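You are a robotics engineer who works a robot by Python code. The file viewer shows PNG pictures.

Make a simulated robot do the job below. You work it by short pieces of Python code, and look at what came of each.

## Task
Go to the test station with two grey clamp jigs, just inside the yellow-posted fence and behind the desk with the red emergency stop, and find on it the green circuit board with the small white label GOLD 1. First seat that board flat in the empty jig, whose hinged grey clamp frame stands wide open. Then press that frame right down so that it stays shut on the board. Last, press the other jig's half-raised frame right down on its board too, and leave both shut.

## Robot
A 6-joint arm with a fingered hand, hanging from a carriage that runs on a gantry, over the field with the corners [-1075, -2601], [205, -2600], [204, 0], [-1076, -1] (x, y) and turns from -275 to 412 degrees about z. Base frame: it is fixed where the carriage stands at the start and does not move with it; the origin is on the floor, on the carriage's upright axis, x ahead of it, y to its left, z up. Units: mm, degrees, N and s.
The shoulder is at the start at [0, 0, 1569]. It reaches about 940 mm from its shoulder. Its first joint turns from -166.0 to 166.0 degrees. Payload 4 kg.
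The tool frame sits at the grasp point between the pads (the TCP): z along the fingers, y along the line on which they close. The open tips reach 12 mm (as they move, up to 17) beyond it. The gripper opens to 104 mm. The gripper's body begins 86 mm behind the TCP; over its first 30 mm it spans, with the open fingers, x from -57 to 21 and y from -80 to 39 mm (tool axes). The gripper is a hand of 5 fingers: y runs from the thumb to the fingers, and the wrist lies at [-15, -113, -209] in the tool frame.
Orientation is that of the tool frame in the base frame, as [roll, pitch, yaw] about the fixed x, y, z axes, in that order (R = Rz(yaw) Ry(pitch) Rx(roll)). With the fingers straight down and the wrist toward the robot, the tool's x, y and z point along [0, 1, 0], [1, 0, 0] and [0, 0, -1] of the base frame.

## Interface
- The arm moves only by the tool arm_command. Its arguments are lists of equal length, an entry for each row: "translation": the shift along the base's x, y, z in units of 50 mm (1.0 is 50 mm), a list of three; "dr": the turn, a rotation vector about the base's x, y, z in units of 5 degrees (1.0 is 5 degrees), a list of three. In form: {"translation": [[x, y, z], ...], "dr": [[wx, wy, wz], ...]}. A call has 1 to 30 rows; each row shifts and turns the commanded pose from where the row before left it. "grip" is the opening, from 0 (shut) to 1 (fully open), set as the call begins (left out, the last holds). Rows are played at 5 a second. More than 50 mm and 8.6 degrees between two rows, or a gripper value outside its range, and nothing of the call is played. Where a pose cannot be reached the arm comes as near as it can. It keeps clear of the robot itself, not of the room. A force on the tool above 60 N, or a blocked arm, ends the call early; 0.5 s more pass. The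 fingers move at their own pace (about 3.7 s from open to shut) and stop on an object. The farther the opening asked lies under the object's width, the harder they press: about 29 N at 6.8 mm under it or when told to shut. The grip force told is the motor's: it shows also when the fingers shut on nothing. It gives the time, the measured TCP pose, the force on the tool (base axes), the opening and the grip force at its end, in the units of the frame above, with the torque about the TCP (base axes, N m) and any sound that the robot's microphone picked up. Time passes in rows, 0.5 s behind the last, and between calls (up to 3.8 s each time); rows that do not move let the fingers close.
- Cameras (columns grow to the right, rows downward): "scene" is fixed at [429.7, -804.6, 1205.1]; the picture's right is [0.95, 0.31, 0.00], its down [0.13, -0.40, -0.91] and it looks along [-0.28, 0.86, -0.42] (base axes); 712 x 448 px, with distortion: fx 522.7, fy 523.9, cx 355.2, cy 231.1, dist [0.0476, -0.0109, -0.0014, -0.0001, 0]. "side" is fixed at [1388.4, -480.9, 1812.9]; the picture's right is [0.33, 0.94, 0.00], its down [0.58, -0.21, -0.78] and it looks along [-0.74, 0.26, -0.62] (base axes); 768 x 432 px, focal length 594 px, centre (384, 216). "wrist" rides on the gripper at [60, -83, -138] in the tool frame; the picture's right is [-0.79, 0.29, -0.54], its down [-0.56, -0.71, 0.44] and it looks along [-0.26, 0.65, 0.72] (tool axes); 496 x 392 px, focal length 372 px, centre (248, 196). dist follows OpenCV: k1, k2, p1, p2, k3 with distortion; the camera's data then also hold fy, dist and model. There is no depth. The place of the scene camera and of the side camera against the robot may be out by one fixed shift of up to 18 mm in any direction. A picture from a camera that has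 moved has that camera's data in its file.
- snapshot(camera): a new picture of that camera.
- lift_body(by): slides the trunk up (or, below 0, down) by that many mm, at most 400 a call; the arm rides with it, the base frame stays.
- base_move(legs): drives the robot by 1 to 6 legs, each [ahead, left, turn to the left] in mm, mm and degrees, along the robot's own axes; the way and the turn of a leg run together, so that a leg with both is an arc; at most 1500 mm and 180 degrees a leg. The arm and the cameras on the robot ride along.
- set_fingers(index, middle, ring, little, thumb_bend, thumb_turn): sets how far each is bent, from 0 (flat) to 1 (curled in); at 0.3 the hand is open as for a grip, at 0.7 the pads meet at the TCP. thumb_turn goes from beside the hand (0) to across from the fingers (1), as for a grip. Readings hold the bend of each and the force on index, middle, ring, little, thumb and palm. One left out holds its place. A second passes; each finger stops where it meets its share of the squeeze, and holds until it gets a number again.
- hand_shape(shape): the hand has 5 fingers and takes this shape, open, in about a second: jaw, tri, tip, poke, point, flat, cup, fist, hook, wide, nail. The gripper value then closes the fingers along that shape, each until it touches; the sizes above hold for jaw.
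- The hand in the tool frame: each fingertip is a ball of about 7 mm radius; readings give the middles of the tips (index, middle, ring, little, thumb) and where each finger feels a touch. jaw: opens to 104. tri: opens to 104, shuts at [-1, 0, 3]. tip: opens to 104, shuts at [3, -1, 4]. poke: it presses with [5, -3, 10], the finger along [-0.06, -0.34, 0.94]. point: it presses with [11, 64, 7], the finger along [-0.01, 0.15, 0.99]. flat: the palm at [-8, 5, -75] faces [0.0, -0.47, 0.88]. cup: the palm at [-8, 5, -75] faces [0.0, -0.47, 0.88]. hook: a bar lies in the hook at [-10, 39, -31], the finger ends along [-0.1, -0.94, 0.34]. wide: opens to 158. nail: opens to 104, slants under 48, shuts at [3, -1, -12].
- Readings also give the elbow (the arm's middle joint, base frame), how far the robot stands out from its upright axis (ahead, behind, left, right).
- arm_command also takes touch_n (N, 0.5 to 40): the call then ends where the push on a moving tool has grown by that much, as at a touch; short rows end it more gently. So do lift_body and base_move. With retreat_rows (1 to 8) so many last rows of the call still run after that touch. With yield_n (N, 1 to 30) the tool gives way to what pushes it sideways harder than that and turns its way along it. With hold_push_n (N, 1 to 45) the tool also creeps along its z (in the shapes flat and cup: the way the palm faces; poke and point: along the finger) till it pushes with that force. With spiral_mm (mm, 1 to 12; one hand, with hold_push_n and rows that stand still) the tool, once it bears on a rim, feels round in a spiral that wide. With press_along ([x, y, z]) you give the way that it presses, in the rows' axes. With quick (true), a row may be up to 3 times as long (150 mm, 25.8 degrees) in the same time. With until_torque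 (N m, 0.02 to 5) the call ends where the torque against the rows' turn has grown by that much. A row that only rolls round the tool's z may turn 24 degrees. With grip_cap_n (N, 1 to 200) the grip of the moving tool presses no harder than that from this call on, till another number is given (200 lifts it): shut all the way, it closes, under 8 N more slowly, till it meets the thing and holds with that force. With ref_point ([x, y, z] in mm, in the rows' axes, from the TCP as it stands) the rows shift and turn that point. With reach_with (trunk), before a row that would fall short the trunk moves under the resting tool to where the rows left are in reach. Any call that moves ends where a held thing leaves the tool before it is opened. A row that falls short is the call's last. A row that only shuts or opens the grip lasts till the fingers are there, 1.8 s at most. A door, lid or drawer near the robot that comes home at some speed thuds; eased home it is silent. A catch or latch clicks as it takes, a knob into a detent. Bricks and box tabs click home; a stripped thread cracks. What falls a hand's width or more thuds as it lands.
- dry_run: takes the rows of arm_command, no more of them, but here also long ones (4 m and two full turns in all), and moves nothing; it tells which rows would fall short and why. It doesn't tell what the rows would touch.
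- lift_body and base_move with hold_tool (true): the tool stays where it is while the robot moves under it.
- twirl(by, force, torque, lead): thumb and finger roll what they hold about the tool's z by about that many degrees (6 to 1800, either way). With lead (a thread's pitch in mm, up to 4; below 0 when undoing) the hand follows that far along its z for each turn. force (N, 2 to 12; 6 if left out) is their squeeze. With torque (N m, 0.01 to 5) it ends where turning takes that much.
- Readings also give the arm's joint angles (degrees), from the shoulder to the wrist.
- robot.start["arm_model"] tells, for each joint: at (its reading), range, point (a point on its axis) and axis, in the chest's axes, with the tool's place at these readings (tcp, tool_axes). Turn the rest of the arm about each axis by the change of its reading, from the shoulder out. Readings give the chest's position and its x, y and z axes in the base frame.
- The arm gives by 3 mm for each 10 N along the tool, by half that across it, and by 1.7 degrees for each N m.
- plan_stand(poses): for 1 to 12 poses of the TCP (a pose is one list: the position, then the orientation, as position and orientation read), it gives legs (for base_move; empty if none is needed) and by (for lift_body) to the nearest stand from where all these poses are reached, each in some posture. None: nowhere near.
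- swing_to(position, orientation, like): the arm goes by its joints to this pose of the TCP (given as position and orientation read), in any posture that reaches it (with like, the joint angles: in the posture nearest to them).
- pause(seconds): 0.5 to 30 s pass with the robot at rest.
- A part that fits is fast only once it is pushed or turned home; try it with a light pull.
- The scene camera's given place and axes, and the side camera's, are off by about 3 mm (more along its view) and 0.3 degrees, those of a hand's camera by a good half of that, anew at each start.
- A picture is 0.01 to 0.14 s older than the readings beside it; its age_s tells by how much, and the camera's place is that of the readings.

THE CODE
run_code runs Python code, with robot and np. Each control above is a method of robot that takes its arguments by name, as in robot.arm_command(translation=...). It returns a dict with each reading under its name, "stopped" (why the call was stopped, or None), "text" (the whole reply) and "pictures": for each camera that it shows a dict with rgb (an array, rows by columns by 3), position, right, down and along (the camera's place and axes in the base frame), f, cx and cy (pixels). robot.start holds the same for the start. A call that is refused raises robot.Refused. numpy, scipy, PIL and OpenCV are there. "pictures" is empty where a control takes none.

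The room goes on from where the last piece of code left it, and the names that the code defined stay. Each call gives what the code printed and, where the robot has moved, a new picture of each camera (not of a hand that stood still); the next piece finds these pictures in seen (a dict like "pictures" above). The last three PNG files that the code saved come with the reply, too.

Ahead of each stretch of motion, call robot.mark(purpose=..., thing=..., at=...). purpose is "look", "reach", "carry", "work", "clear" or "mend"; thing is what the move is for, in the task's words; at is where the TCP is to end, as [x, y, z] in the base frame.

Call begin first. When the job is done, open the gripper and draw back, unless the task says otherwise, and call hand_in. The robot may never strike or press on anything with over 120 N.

Request:
begin()

```text
The code runs in /workdir/runs/start0.
t: 0.0
position: [482.3, -156.7, 1033.8]
orientation: [-179.9, -0.1, 90.0]
contact_force: [0.4, -0.2, 0.6]
wrist_torque: [0.02, 0.02, 0.03]
grip_width: 103.5
grip_force: 0.1
shape: jaw
bend: [0.3, 0.3, 0.3, 0.3, 0.3, 0.98]
finger forces: [0.1, 0.0, 0.0, 0.0, 0.0, 0.1]
fingertips: [[11.1, 58.2, 2.2], [-9.6, 59.3, 4.1], [-31.5, 58.6, -0.6], [-55.5, 54.9, -17.6], [0.0, -59.4, 1.6]]
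joint angles: [33.3, 10.5, 0.0, 93.7, -48.6, -63.8, 17.8]
elbow: [86.2, -59.4, 1208.3]
trunk travel left (down, up): [-520.0, 78.0]
robot x, y, heading: [-0.1, 5.3, -0.1]
stands out: [558.0, 98.0, 98.0, 246.0]
chest position: [0.8, -0.1, 1569.0]
chest axes: [[1.0, 0.0, 0.0], [0.0, 1.0, 0.0], [0.0, 0.0, 1.0]]
at 0 s; pictures: scene, wrist, side
```

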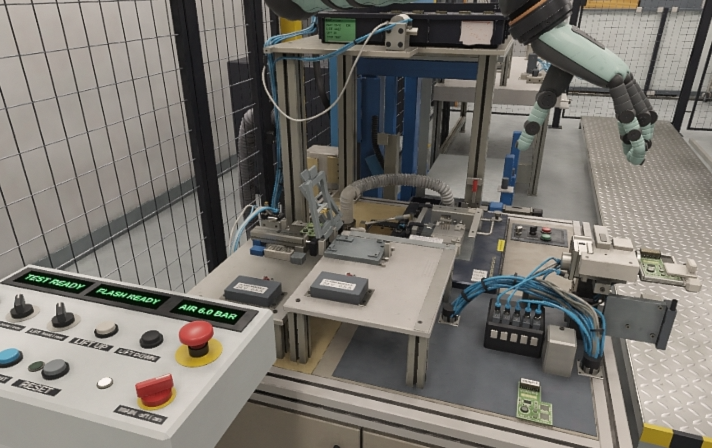

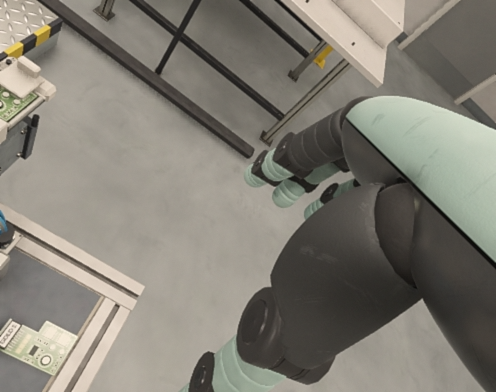

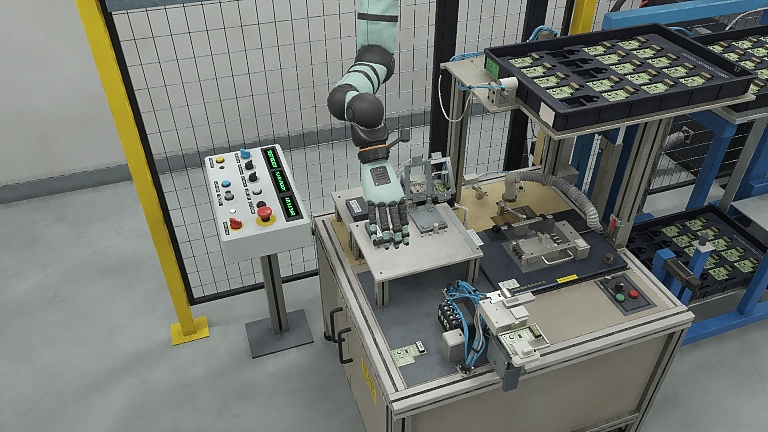

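```python
import cv2, os
from PIL import Image
print(robot.start.keys())
print(robot.start['arm_model'])
print(robot.start['text'])
P=robot.start['pictures']
for k,v in P.items():
    print(k,{a:b for a,b in v.items() if a!='rgb'})
def crop(pic,x0,y0,x1,y1,s,name):
    im=pic['rgb'] if isinstance(pic,dict) else pic
    c=cv2.resize(im[y0:y1,x0:x1],None,fx=s,fy=s,interpolation=cv2.INTER_CUBIC)
    Image.fromarray(c).save(name)
crop(P['scene'],220,150,460,340,5,'a.png')
crop(P['side'],330,130,500,290,6,'b.png')
crop(P['scene'],480,350,600,448,8,'c.png')
```

```text
dict_keys(['stopped', 'text', 't', 'position', 'orientation', 'contact_force', 'wrist_torque', 'grip_width', 'grip_force', 'shape', 'bend', 'finger forces', 'fingertips', 'joint angles', 'elbow', 'trunk travel left (down, up)', 'robot x, y, heading', 'stands out', 'chest position', 'chest axes', 'pictures', 'arm_model'])
{'at': [33.34, 10.51, 0.0, 93.67, -48.57, -63.83, 17.75], 'range': [[-164.0, 164.0], [-66.0, 124.0], [0.0, 0.0], [2.0, 147.0], [-84.0, 84.0], [-115.0, 115.0], [-172.0, 172.0]], 'point': [[0.0, 0.0, 102.8], [0.0, 0.0, 0.0], [17.2, -11.3, -110.9], [88.1, -57.9, -362.7], [295.0, -194.1, -338.9], [369.1, -172.7, -326.2], [411.2, -172.7, -382.1]], 'axis': [[0.0, 0.0, -1.0], [-0.5496, -0.8354, 0.0], [0.0, 0.0, 0.0], [-0.5496, -0.8354, 0.0], [0.2046, -0.1346, -0.9696], [0.2436, -0.9523, 0.1836], [0.6018, -0.0001, -0.7987]], 'slides': [False, False, False, False, False, False, False], 'tcp': [482.5, -157.7, -535.5], 'tool_axes': [[-0.0001, 1.0, -0.0001], [1.0, 0.0001, -0.0001], [-0.0001, -0.0001, -1.0]]}
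t: 0.0
position: [482.3, -156.7, 1033.8]
orientation: [-179.9, -0.1, 90.0]
contact_force: [0.4, -0.2, 0.6]
wrist_torque: [0.02, 0.02, 0.03]
grip_width: 103.5
grip_force: 0.1
shape: jaw
bend: [0.3, 0.3, 0.3, 0.3, 0.3, 0.98]
finger forces: [0.1, 0.0, 0.0, 0.0, 0.0, 0.1]
fingertips: [[11.1, 58.2, 2.2], [-9.6, 59.3, 4.1], [-31.5, 58.6, -0.6], [-55.5, 54.9, -17.6], [0.0, -59.4, 1.6]]
joint angles: [33.3, 10.5, 0.0, 93.7, -48.6, -63.8, 17.8]
elbow: [86.2, -59.4, 1208.3]
trunk travel left (down, up): [-520.0, 78.0]
robot x, y, heading: [-0.1, 5.3, -0.1]
stands out: [558.0, 98.0, 98.0, 246.0]
chest position: [0.8, -0.1, 1569.0]
chest axes: [[1.0, 0.0, 0.0], [0.0, 1.0, 0.0], [0.0, 0.0, 1.0]]
scene {'position': array([ 429.7, -804.6, 1205.1]), 'right': array([0.9512, 0.3087, 0.    ]), 'down': array([ 0.1312, -0.4042, -0.9052]), 'along': array([-0.2794,  0.861 , -0.425 ]), 'f': 522.7, 'cx': 355.2, 'cy': 231.1, 'fy': 523.9, 'dist': array([ 0.0476, -0.0109, -0.0014, -0.0001,  0.    ]), 'model': 'radial', 'age_s': 0.116}
wrist {'position': array([ 398.4,  -96.9, 1173.5]), 'right': array([ 0.289 , -0.788 ,  0.5436]), 'down': array([-0.7049, -0.5593, -0.4361]), 'along': array([ 0.6477, -0.2573, -0.7171]), 'f': 371.5, 'cx': 248.0, 'cy': 196.0, 'age_s': 0.119}
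side {'position': array([1388.4, -480.9, 1812.9]), 'right': array([0.3314, 0.9435, 0.    ]), 'down': array([ 0.585 , -0.2055, -0.7846]), 'along': array([-0.7403,  0.26  , -0.62  ]), 'f': 593.5, 'cx': 384.0, 'cy': 216.0, 'age_s': 0.087}
at 0 s; pictures: a.png, b.png, c.png
```

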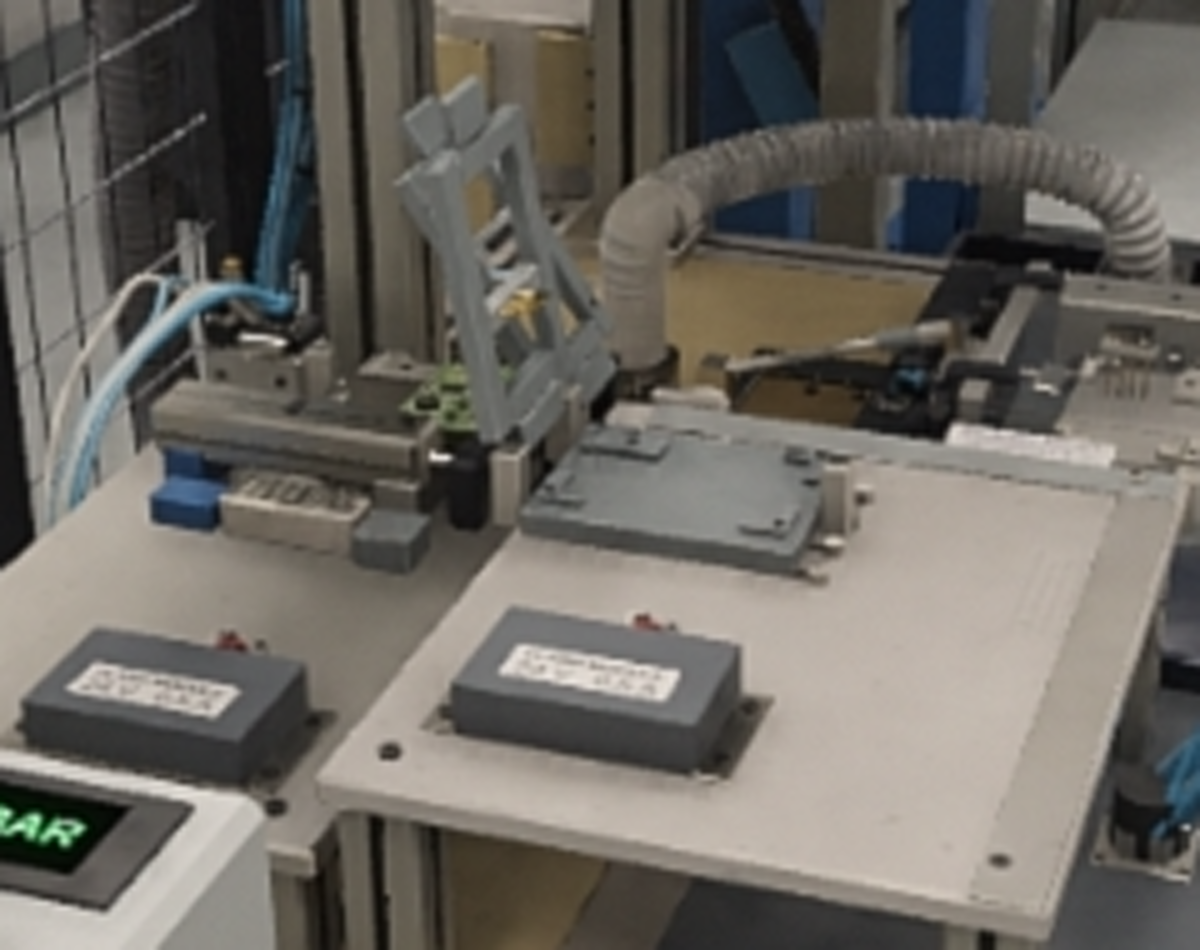

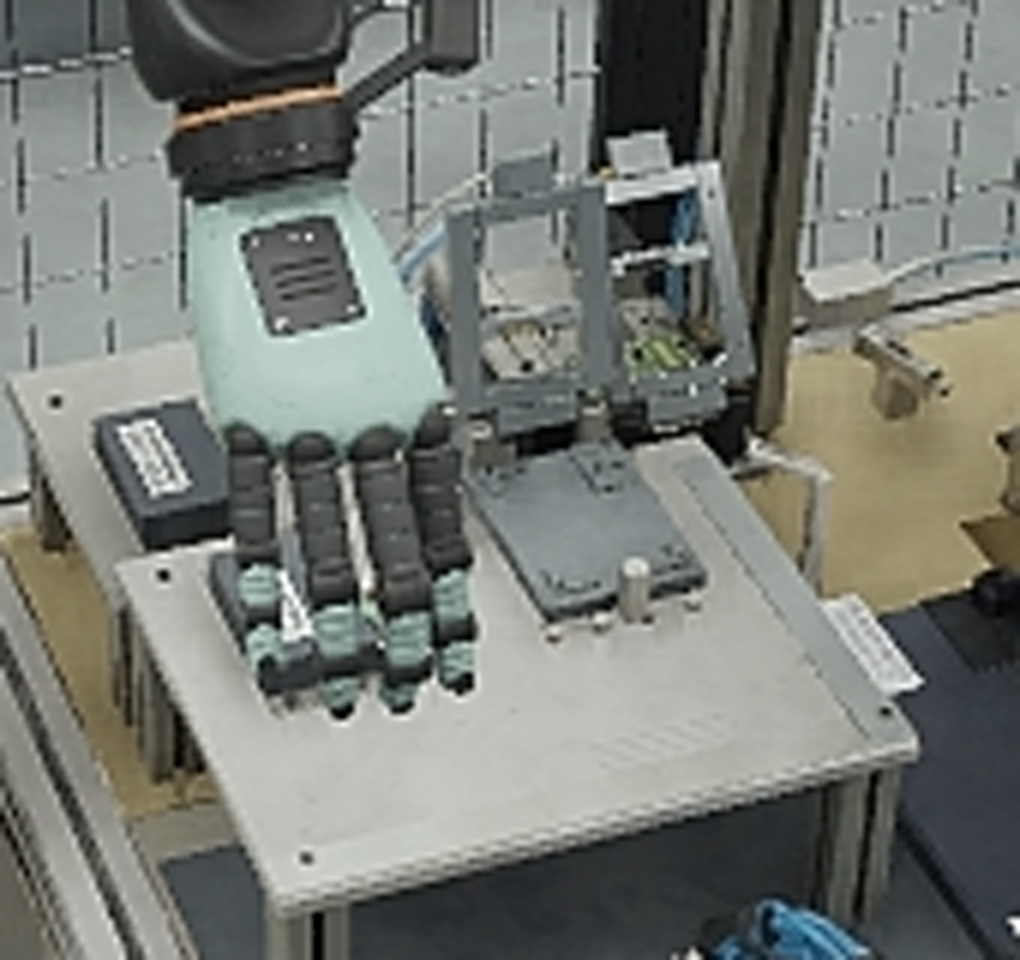

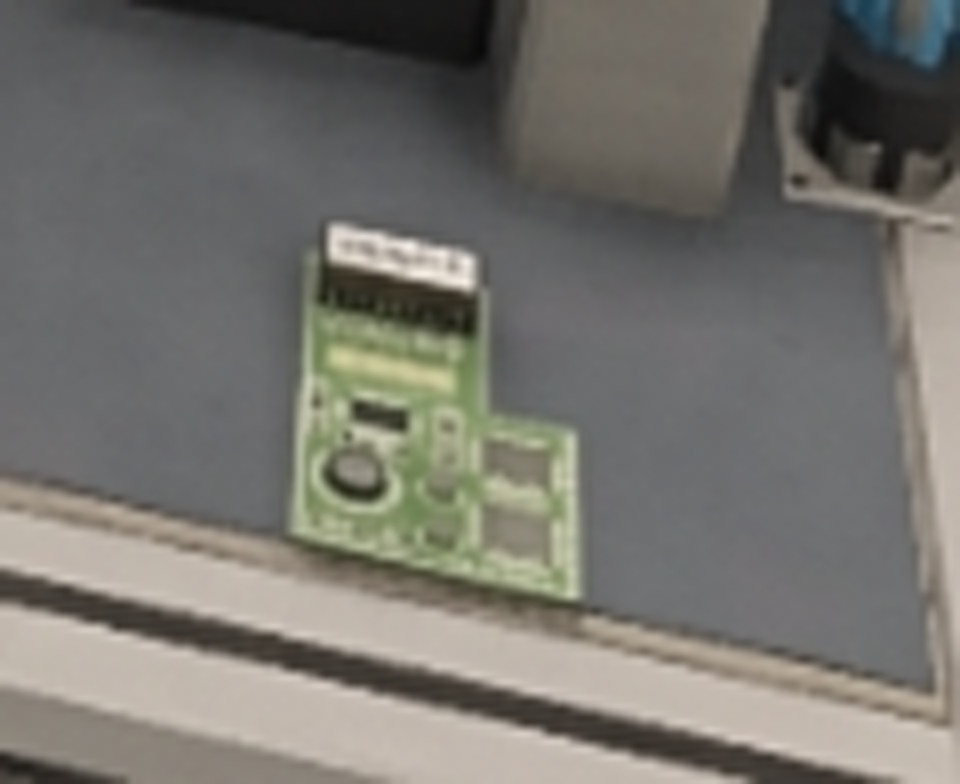

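```python
crop(P['wrist'],0,290,120,392,9,'a.png')
crop(P['side'],370,320,450,390,12,'b.png')
crop(P['wrist'],0,40,100,140,8,'c.png')
```

```text
at 0 s; pictures: a.png, b.png, c.png
```

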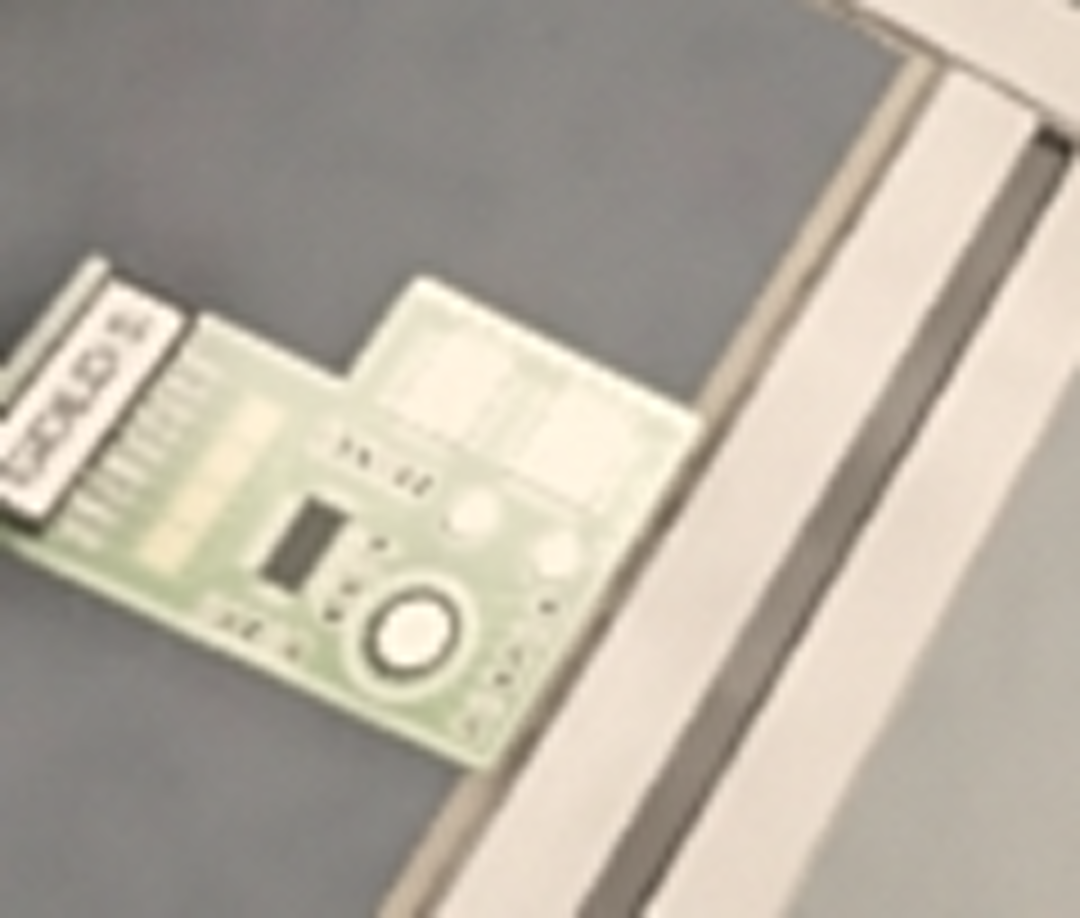

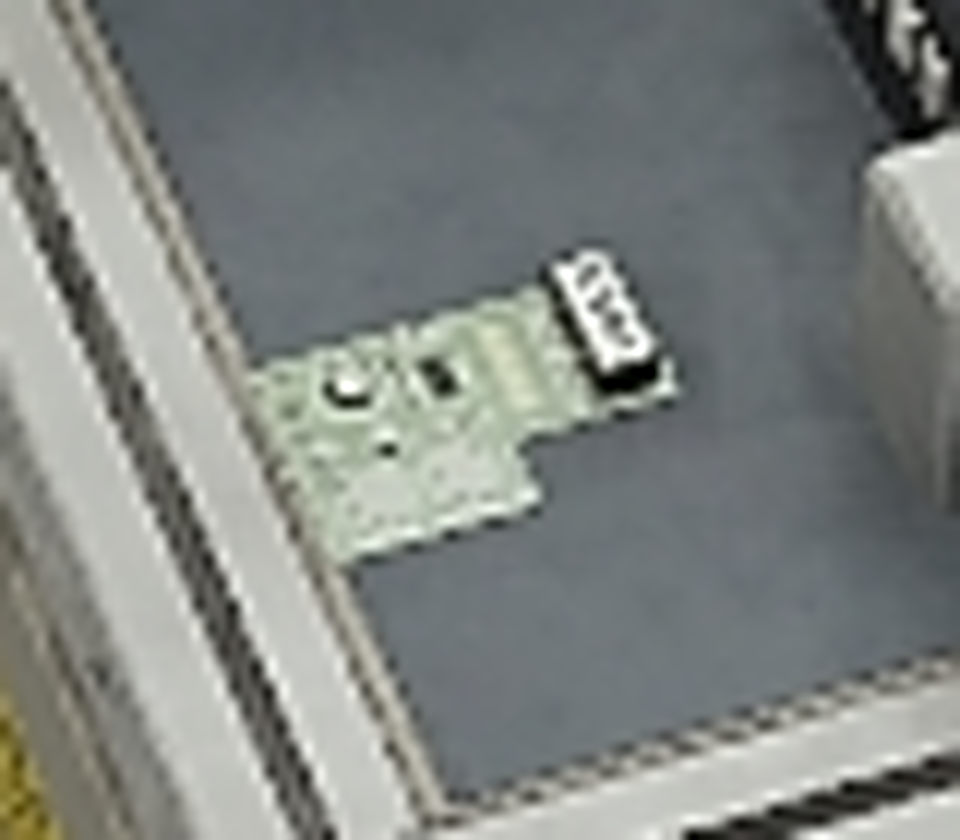

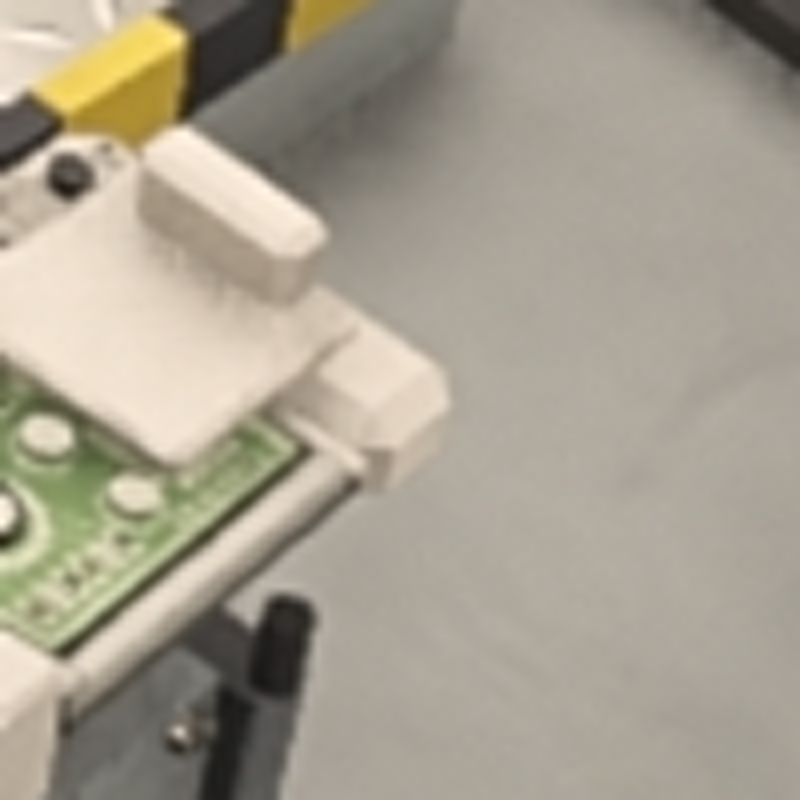

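```python
from scipy.spatial.transform import Rotation as Rot
from scipy.optimize import least_squares
np.set_printoptions(precision=1,suppress=True,linewidth=150)
def Kof(p):
    return np.array([[p['f'],0,p['cx']],[0,p.get('fy',p['f']),p['cy']],[0,0,1.]]), np.array(p.get('dist',np.zeros(5)),float)
def Rof(p):
    R=np.array([p['right'],p['down'],p['along']],float)
    u,s,vt=np.linalg.svd(R); return u@vt
def ray(p,uv):
    K,d=Kof(p)
    n=cv2.undistortPoints(np.array([[uv]],float),K,d)[0,0]
    v=Rof(p).T@np.array([n[0],n[1],1]); return np.array(p['position'],float),v/np.linalg.norm(v)
def proj(p,X):
    K,d=Kof(p); X=np.atleast_2d(np.array(X,float))
    c=(X-p['position'])@Rof(p).T
    return cv2.projectPoints(c,np.zeros(3),np.zeros(3),K,d)[0][:,0]
def onz(p,uv,z):
    o,v=ray(p,uv); return o+v*(z-o[2])/v[2]
def tri(obs):
    A=np.zeros((3,3));b=np.zeros(3)
    rs=[ray(p,uv) for p,uv in obs]
    for o,v in rs:
        M=np.eye(3)-np.outer(v,v);A+=M;b+=M@o
    X=np.linalg.solve(A,b)
    return X,np.array([np.linalg.norm(np.cross(X-o,v)) for o,v in rs])
def un(x0,y0,s):
    return lambda u,v:(x0+(u+.5)/s-.5,y0+(v+.5)/s-.5)
sc=un(480,350,8); wr=un(0,290,9); sd=un(370,320,12)
S,W,D=P['scene'],P['wrist'],P['side']
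pts={'frontL':(sc(292,532),wr(485,768),sd(248,372)),
'frontR':(sc(580,600),wr(703,418),sd(338,562)),
'tabR':(sc(577,430),wr(420,277),sd(541,497)),
'notch':(sc(488,415),wr(348,380),sd(520,445)),
'backR':(sc(488,287),wr(97,255),sd(680,393)),
'labFR':(sc(475,290),wr(188,315),sd(603,376)),
'labFL':(sc(326,262),wr(38,520),sd(553,265)),
'labBR':(sc(477,253),wr(113,279),sd(655,355)),
}
for k,(a,b,c) in pts.items():
    print(k,'all',*tri([(S,a),(W,b),(D,c)]),'S-D',*tri([(S,a),(D,c)]),'S-W',*tri([(S,a),(W,b)]),'W-D',*tri([(D,c),(W,b)]))
sa=un(220,150,5); sb=un(330,130,6)
jp={'jig FR':(sa(792,553),sb(549,608)),'jig FL':(sa(522,512),sb(463,478)),'jig BR':(sa(828,455),sb(706,570)),'post top':(sa(836,467),sb(634,567)),
'plate FR':(sa(1055,920),sb(274,898)),'plate FL':(sa(320,778),sb(118,567)),'plate BR':(sa(1182,478),sb(917,742)),'screwFR':(sa(999,860),sb(306,858)),'screwFL':(sa(390,750),sb(164,574)),
'frame top F':(sa(440,155),sb(447,212)),'frame top B':(sa(515,105),sb(603,183)),'hinge F':(sa(510,450),sb(480,430))}
for k,(a,c) in jp.items(): print(k,*tri([(S,a),(D,c)]))
```

```text
frontL all [ 474.1 -147.   606.2] [1.6 3.9 3.8] S-D [ 474.8 -143.9  604.3] [1.6 1.6] S-W [ 473.5 -150.   607.7] [1.9 1.9] W-D [ 473.3 -146.7  606.5] [3.8 3.8]
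frontR all [ 526.  -146.7  605.5] [1.4 4.4 4.5] S-D [ 526.7 -142.9  603.1] [1.8 1.8] S-W [ 525.1 -150.3  607.4] [1.7 1.7] W-D [ 525.3 -146.4  606. ] [4.4 4.4]
tabR all [ 525.7 -101.2  606.3] [1.9 4.5 4.5] S-D [526.6 -97.7 604.6] [2.1 2.1] S-W [ 525.  -104.8  607.9] [2.1 2.1] W-D [ 524.6 -100.9  606.6] [4.3 4.3]
notch all [ 509.9 -100.5  604.4] [1.4 5.1 5.2] S-D [510.5 -95.9 601.8] [2. 2.] S-W [ 508.9 -104.8  606.9] [1.8 1.8] W-D [ 509.2 -100.2  604.9] [5.1 5.1]
backR all [509.6 -63.2 605.3] [1.6 4.5 4.5] S-D [510.2 -59.4 603.5] [2. 2.] S-W [508.8 -67.1 607.3] [1.8 1.8] W-D [508.7 -62.9 605.6] [4.4 4.4]
labFR all [506.1 -78.7 615.2] [1.  4.  3.4] S-D [506.9 -75.6 613.9] [0.7 0.7] S-W [505.  -82.1 618. ] [1.7 1.7] W-D [505.3 -78.6 613.9] [3.6 3.6]
labFL all [476.7 -78.8 615.9] [1.8 4.1 4. ] S-D [477.4 -75.6 614.4] [1.9 1.9] S-W [476.2 -82.2 617.3] [2. 2.] W-D [475.7 -78.5 616.1] [3.9 3.9]
labBR all [506.  -67.5 616.2] [1.4 4.4 4.1] S-D [506.8 -64.  614.7] [1.5 1.5] S-W [505.  -71.3 618.5] [2. 2.] W-D [505.  -67.3 615.6] [4.2 4.2]
jig FR [197.8  49.1 730.3] [1.6 1.6]
jig FL [ 88.1  47.8 730. ] [0.5 0.5]
jig BR [190.7 134.  728.7] [1.1 1.1]
post top [204.   89.2 749.2] [1.7 1.7]
plate FR [ 333.3 -135.3  721.2] [3.4 3.4]
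plate FL [  83.2 -130.3  716.6] [1. 1.]
plate BR [329.4 178.  719.8] [0.2 0.2]
screwFR [ 312.  -112.7  721.5] [1.4 1.4]
screwFL [ 101.  -112.3  720.6] [1.3 1.3]
frame top F [ 61.1  46.1 874. ] [1.6 1.6]
frame top B [ 57.9 128.7 868.5] [0.3 0.3]
hinge F [ 78.9  59.9 750.2] [0.6 0.6]
at 0 s; pictures: none, as the robot has not moved
```

```python
def Rtool(r): return Rot.from_euler('xyz',r['orientation'],degrees=True).as_matrix()
def tips(r): return np.array(r['fingertips'])@Rtool(r).T+np.array(r['position'])
def cropm(pic,x0,y0,x1,y1,s,name,X=None,lines=None,im=None):
    im=pic['rgb'] if im is None else im
    c=cv2.resize(im[y0:y1,x0:x1],None,fx=s,fy=s,interpolation=cv2.INTER_CUBIC)
    c=np.clip(c,0,255).astype(np.uint8).copy()
    f=lambda uv:(int(round((uv[0]-x0+.5)*s-.5)),int(round((uv[1]-y0+.5)*s-.5)))
    if X is not None:
        for uv in proj(pic,X): cv2.circle(c,f(uv),3,(255,0,0),-1)
    if lines is not None:
        for L in lines:
            q=proj(pic,L)
            for a,b in zip(q[:-1],q[1:]): cv2.line(c,f(a),f(b),(255,0,0),1,cv2.LINE_AA)
    Image.fromarray(c).save(name)
T=tips(robot.start);print(T)
cropm(S,500,90,670,180,6,'a.png',T)
cropm(D,355,200,425,260,12,'b.png',T)
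ims=[robot.snapshot(camera='scene')['pictures']['scene']['rgb'].astype(np.float32) for i in range(8)]
print(np.std(ims,axis=0).mean())
Sav=np.mean(ims,axis=0)
ims=[robot.snapshot(camera='side')['pictures']['side']['rgb'].astype(np.float32) for i in range(8)]
Dav=np.mean(ims,axis=0)
cropm(S,315,220,405,275,13,'c.png',im=(Sav-40)*1.7)
```

```text
[[ 540.5 -145.6 1031.5]
 [ 541.6 -166.3 1029.6]
 [ 540.9 -188.2 1034.2]
 [ 537.2 -212.2 1051.2]
 [ 422.9 -156.7 1032.3]]
0.69079155
at 0 s; pictures: a.png, b.png, c.png
```

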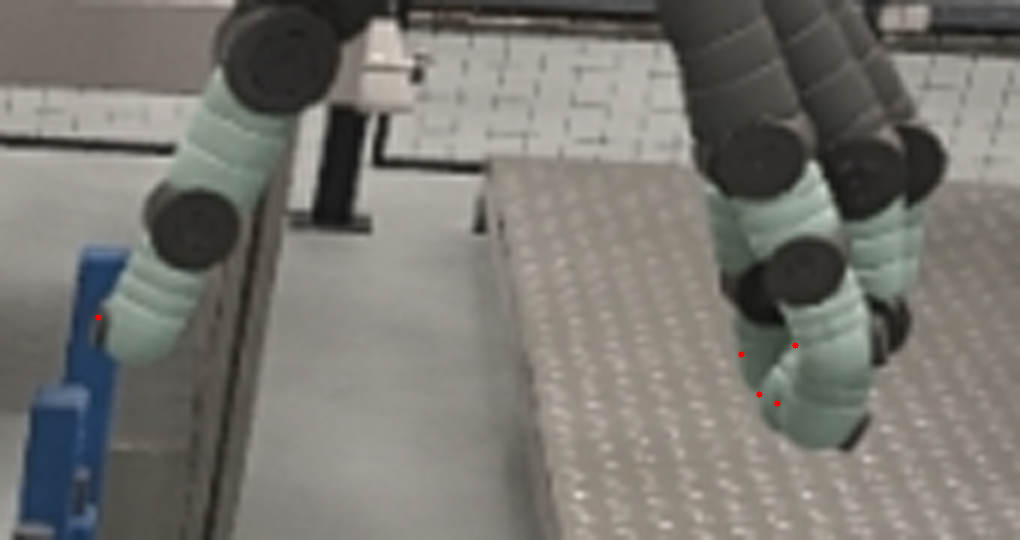

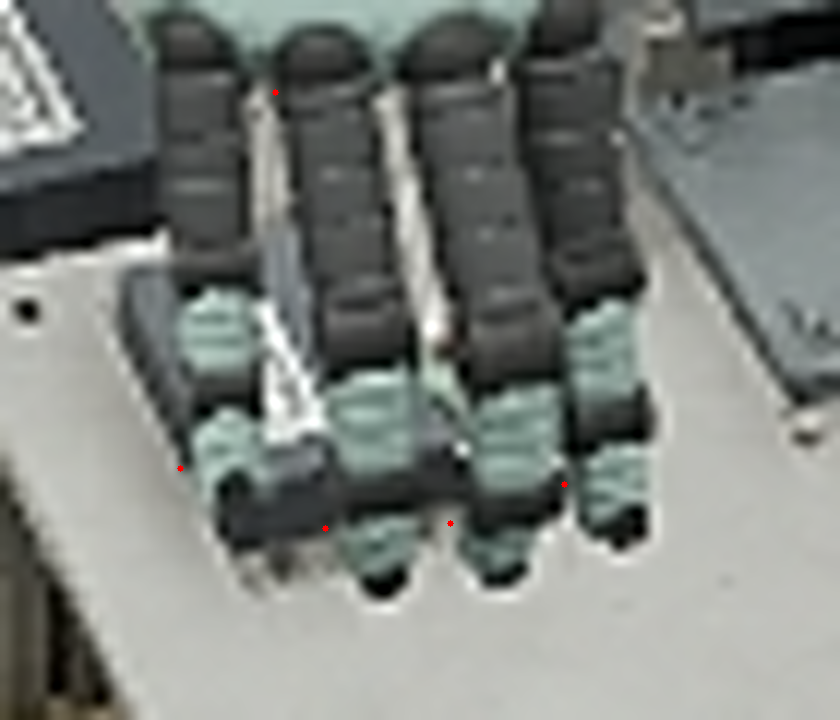

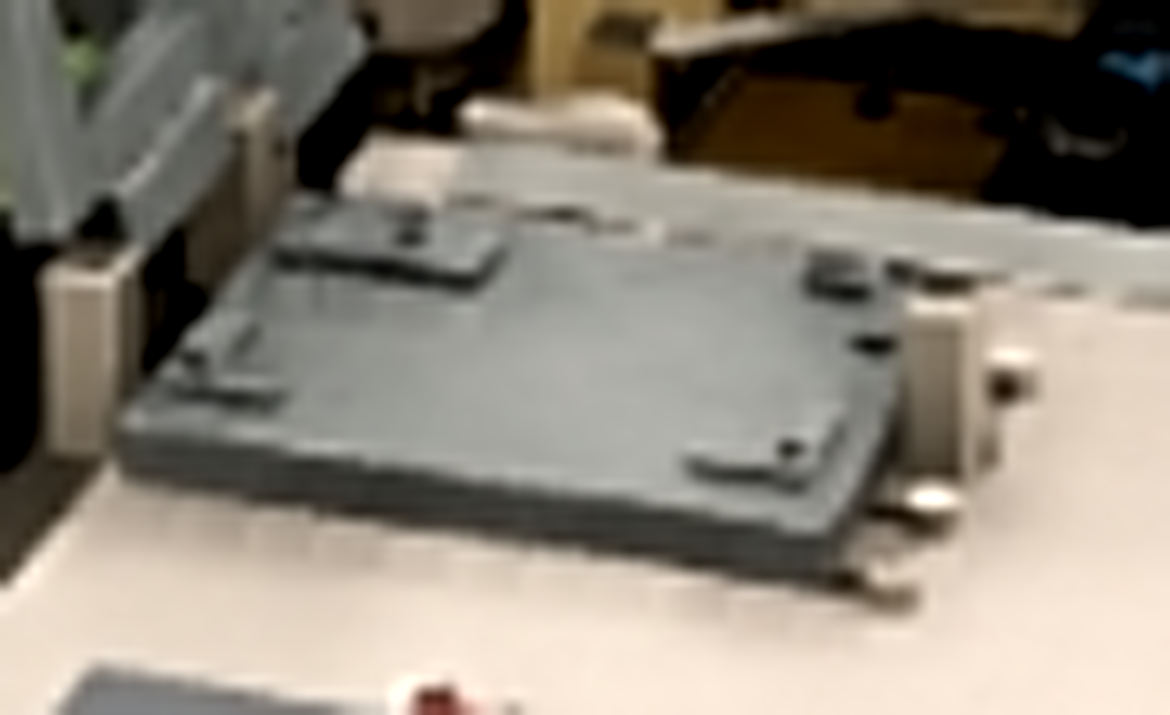

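```python
cropm(S,285,155,365,265,9,'a.png',im=(Sav-20)*1.4)
cropm(D,395,145,465,245,10,'b.png',im=(Dav-20)*1.2)
cropm(D,420,260,570,400,7,'c.png',im=Dav)
```

```text
at 0 s; pictures: a.png, b.png, c.png
```

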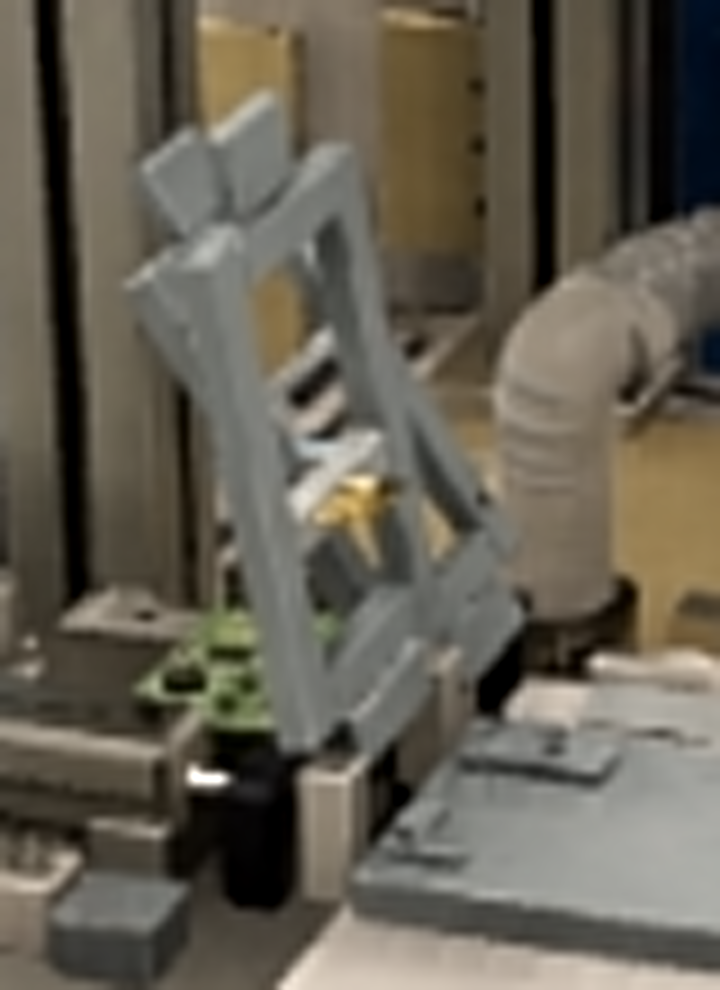

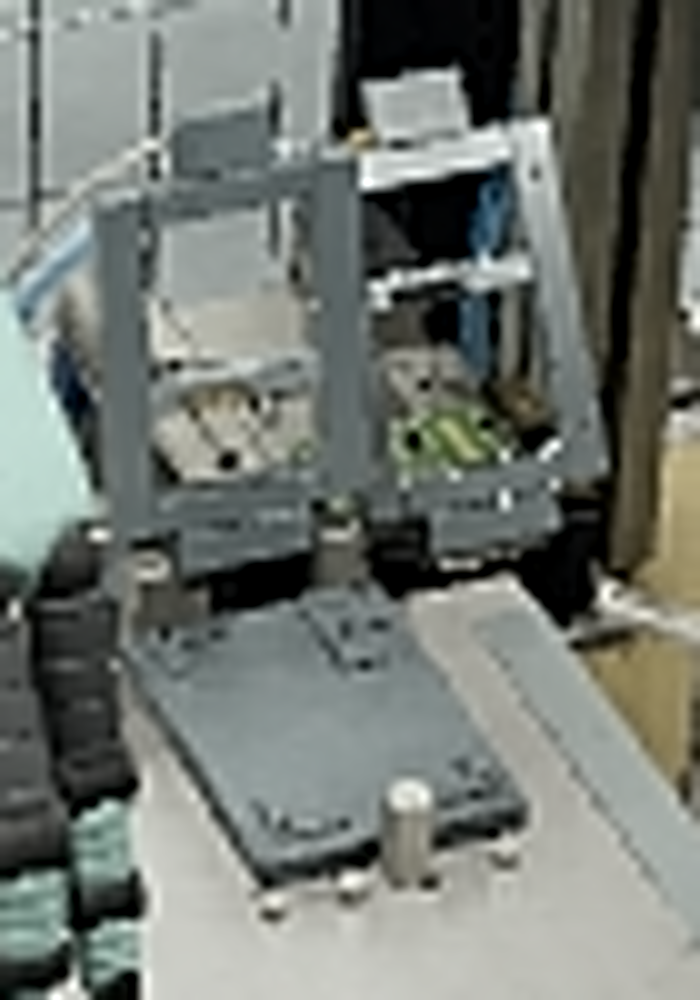

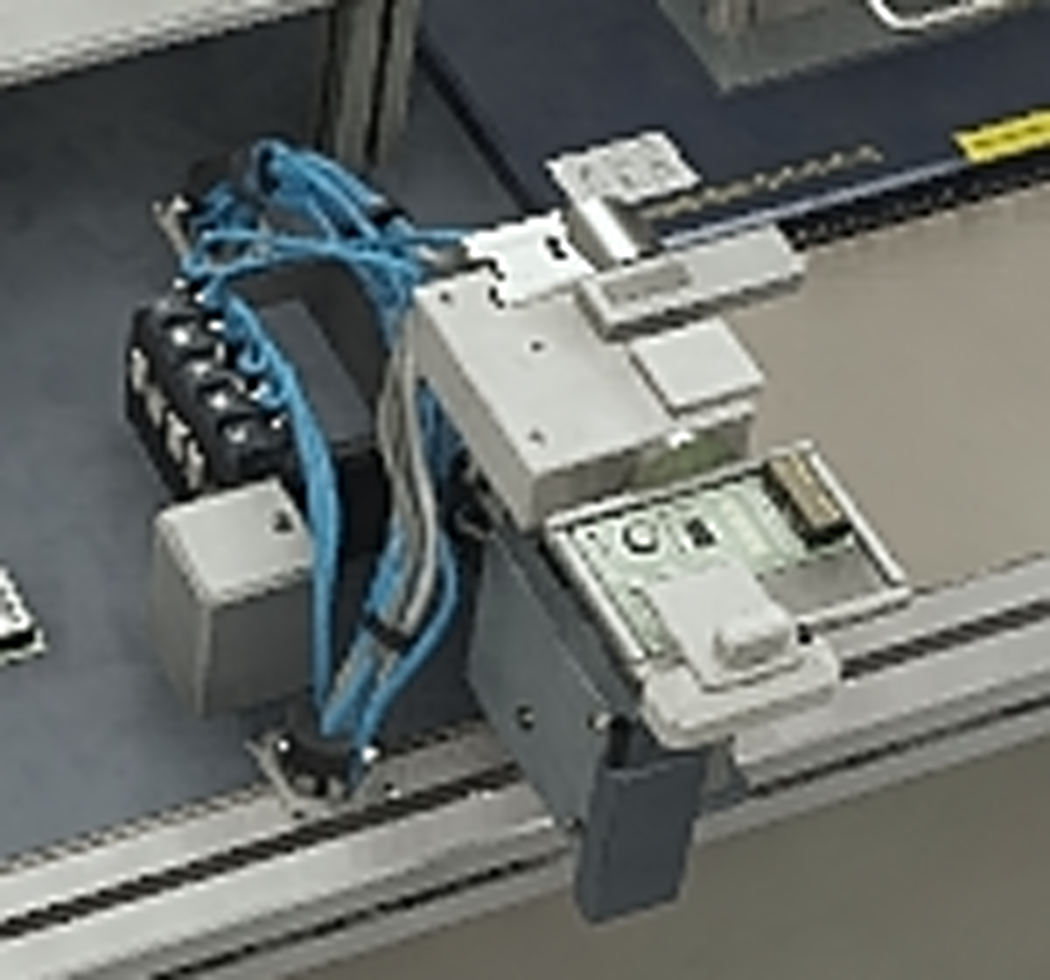

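```python
cropm(S,440,200,712,400,4,'a.png',im=Sav)
cropm(S,240,0,540,200,4,'b.png',im=Sav)
cropm(D,410,10,768,270,3,'c.png',im=Dav)
```

```text
at 0 s; pictures: a.png, b.png, c.png
```

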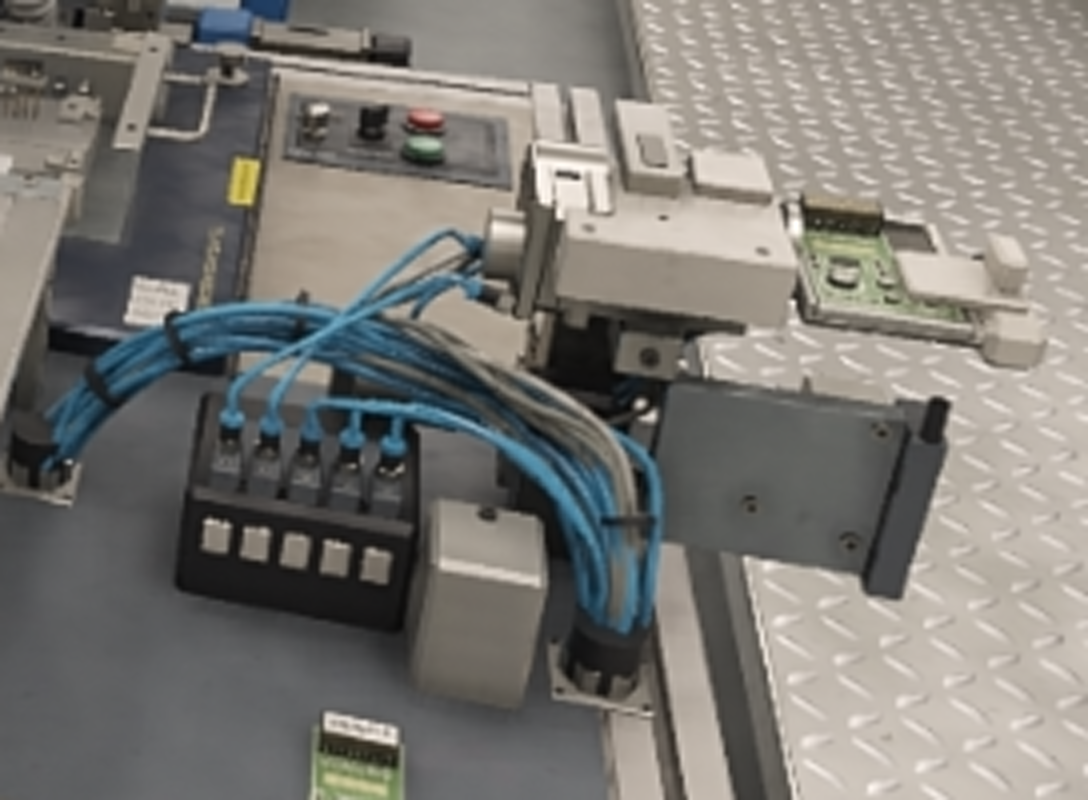

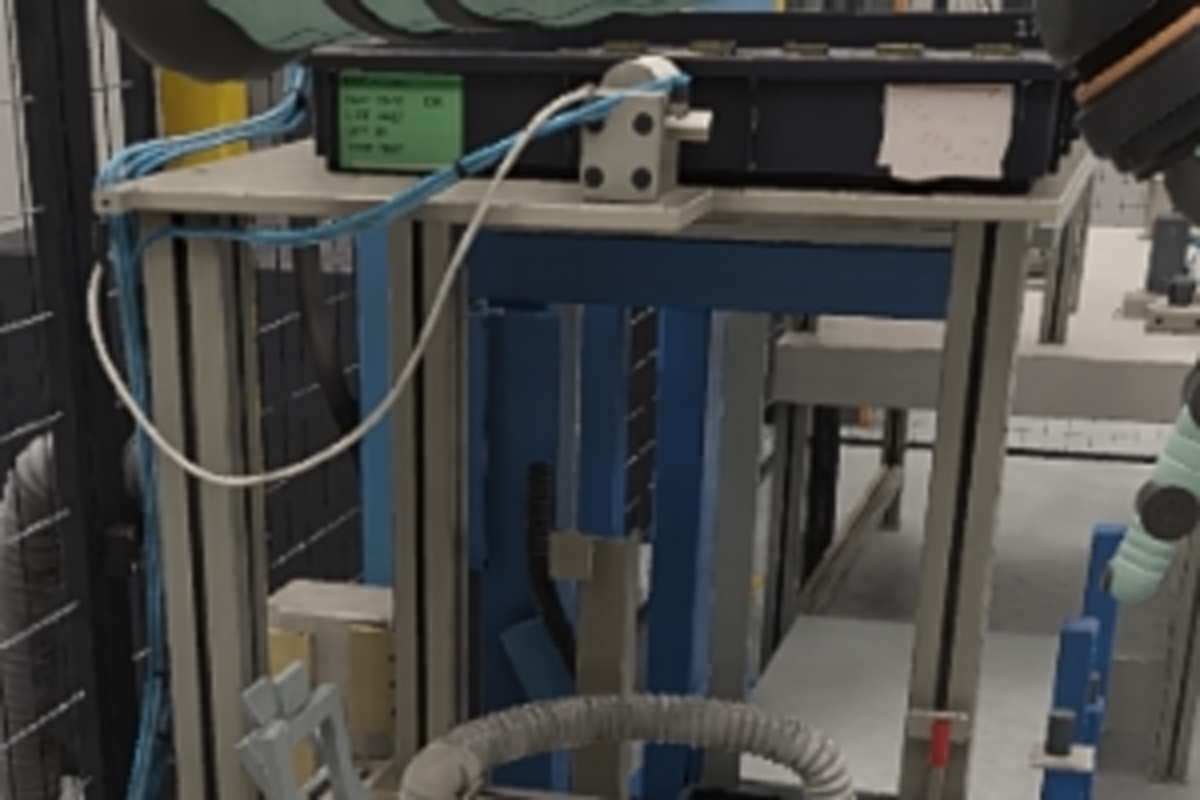

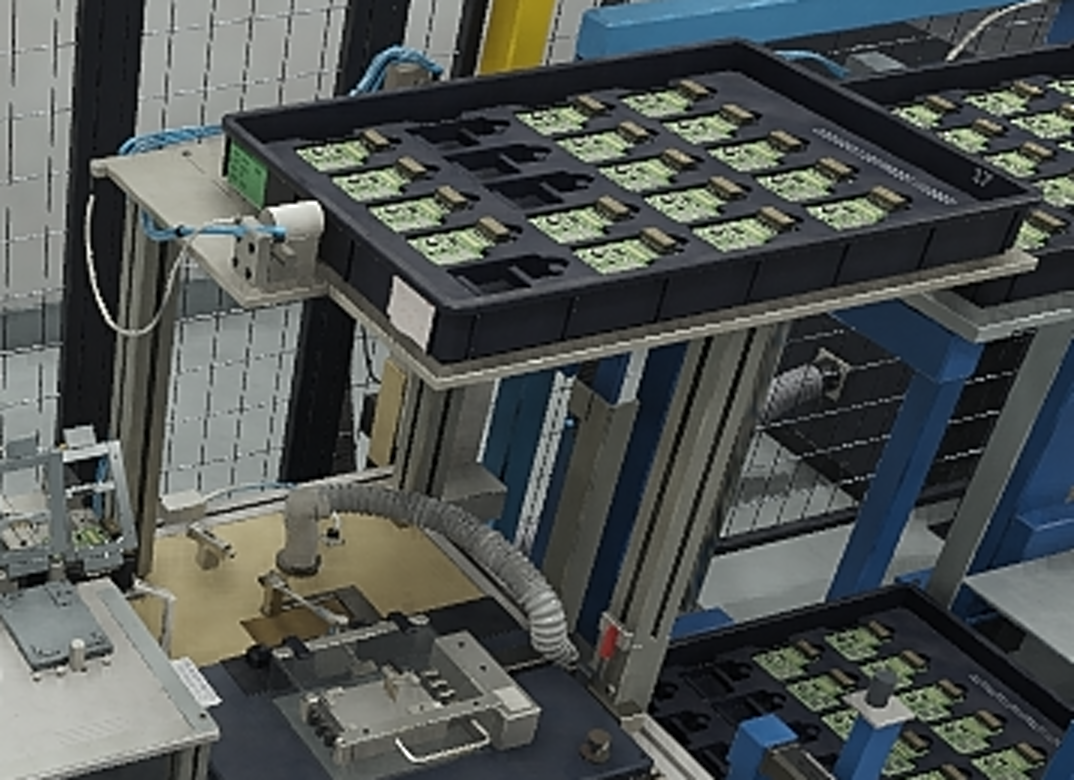

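```python
s1=un(285,155,9); d1=un(395,145,10); d2=un(420,260,7); s2=un(440,200,4); s3=un(240,0,4); d3=un(410,10,3)
jp2={'tab1 F':(s1(215,132),d1(172,122)),'tab1 B':(s1(270,92),d1(270,102)),
'tab2 F':(s1(143,165),d1(362,82)),'tab2 B':(s1(193,128),d1(458,68)),
'fr1 topF':(s1(235,235),d1(100,212)),'fr1 topB':(s1(352,148),d1(358,160)),
'fr1 botF':(s1(315,750),d1(108,540)),
'fr2 botB':(s1(520,545),d1(608,470)),'fr2 lugB':(s1(522,610),d1(560,520)),
'hingeF':(s1(335,765),d1(150,568)),'hingeB':(s1(445,652),d1(338,528)),
'cap2':(s1(183,678),d1(412,437)),
'shelf FL':(s3(98,193),d3(92,162)),'shelf FM':(s3(683,210),d3(243,297)),'shelf notch':(s3(713,192),d3(328,282)),'shelf FR':(s3(1057,203),d3(438,378)),
'tray FR':(s3(1060,62),d3(445,308)),'tray FL':(s3(310,52),d3(224,118)),'cable low':(s3(240,482),d3(130,333)),
'box FR':(s2(543,585),d2(212,605)),'box FL':(s2(428,567),d2(157,517)),'box BL':(s2(435,500),d2(275,478)),'box FR bottom':(s2(520,708),d2(200,715)),
'unit FR':(s2(795,265),d2(535,475)),'unit FL':(s2(562,235),d2(415,292))}
for k,(a,c) in jp2.items(): print(k,*tri([(S,a),(D,c)]))
```

```text
tab1 F [ 51.2  73.4 888. ] [0. 0.]
tab1 B [ 51.1 103.9 887.8] [0.5 0.5]
tab2 F [ -4.9 158.6 848.5] [1.5 1.5]
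tab2 B [ -5.5 190.5 847. ] [1.1 1.1]
fr1 topF [ 67.7  45.1 875.2] [1.4 1.4]
fr1 topB [ 60.1 128.7 868.1] [0.4 0.4]
fr1 botF [ 79.6  45.8 762.2] [2.2 2.2]
fr2 botB [ 67.  215.8 738.5] [2. 2.]
fr2 lugB [ 74.2 197.1 729.4] [1.7 1.7]
hingeF [ 79.5  59.5 750.5] [0.5 0.5]
hingeB [ 83.5 118.3 753.1] [1. 1.]
cap2 [-13.8 187.2 703. ] [2.1 2.1]
shelf FL [ -98.   215.8 1086.8] [1.5 1.5]
shelf FM [ 204.7  222.5 1090. ] [2.9 2.9]
shelf notch [ 202.1  305.4 1089. ] [2.3 2.3]
shelf FR [ 370.9  308.3 1087.9] [2. 2.]
tray FR [ 365.4  305.2 1149.2] [0.6 0.6]
tray FL [ -17.2  310.2 1149.9] [1.8 1.8]
cable low [-33.4 237.5 934.9] [4. 4.]
box FR [555.9 -18.7 664.9] [1.6 1.6]
box FL [511.9 -19.9 663.8] [1.1 1.1]
box BL [514.   24.7 668.8] [1.8 1.8]
box FR bottom [556.2 -19.3 603. ] [2.8 2.8]
unit FR [632.9  50.5 791.1] [0.7 0.7]
unit FL [546.8  51.  790. ] [0.5 0.5]
at 0 s; pictures: none, as the robot has not moved
```

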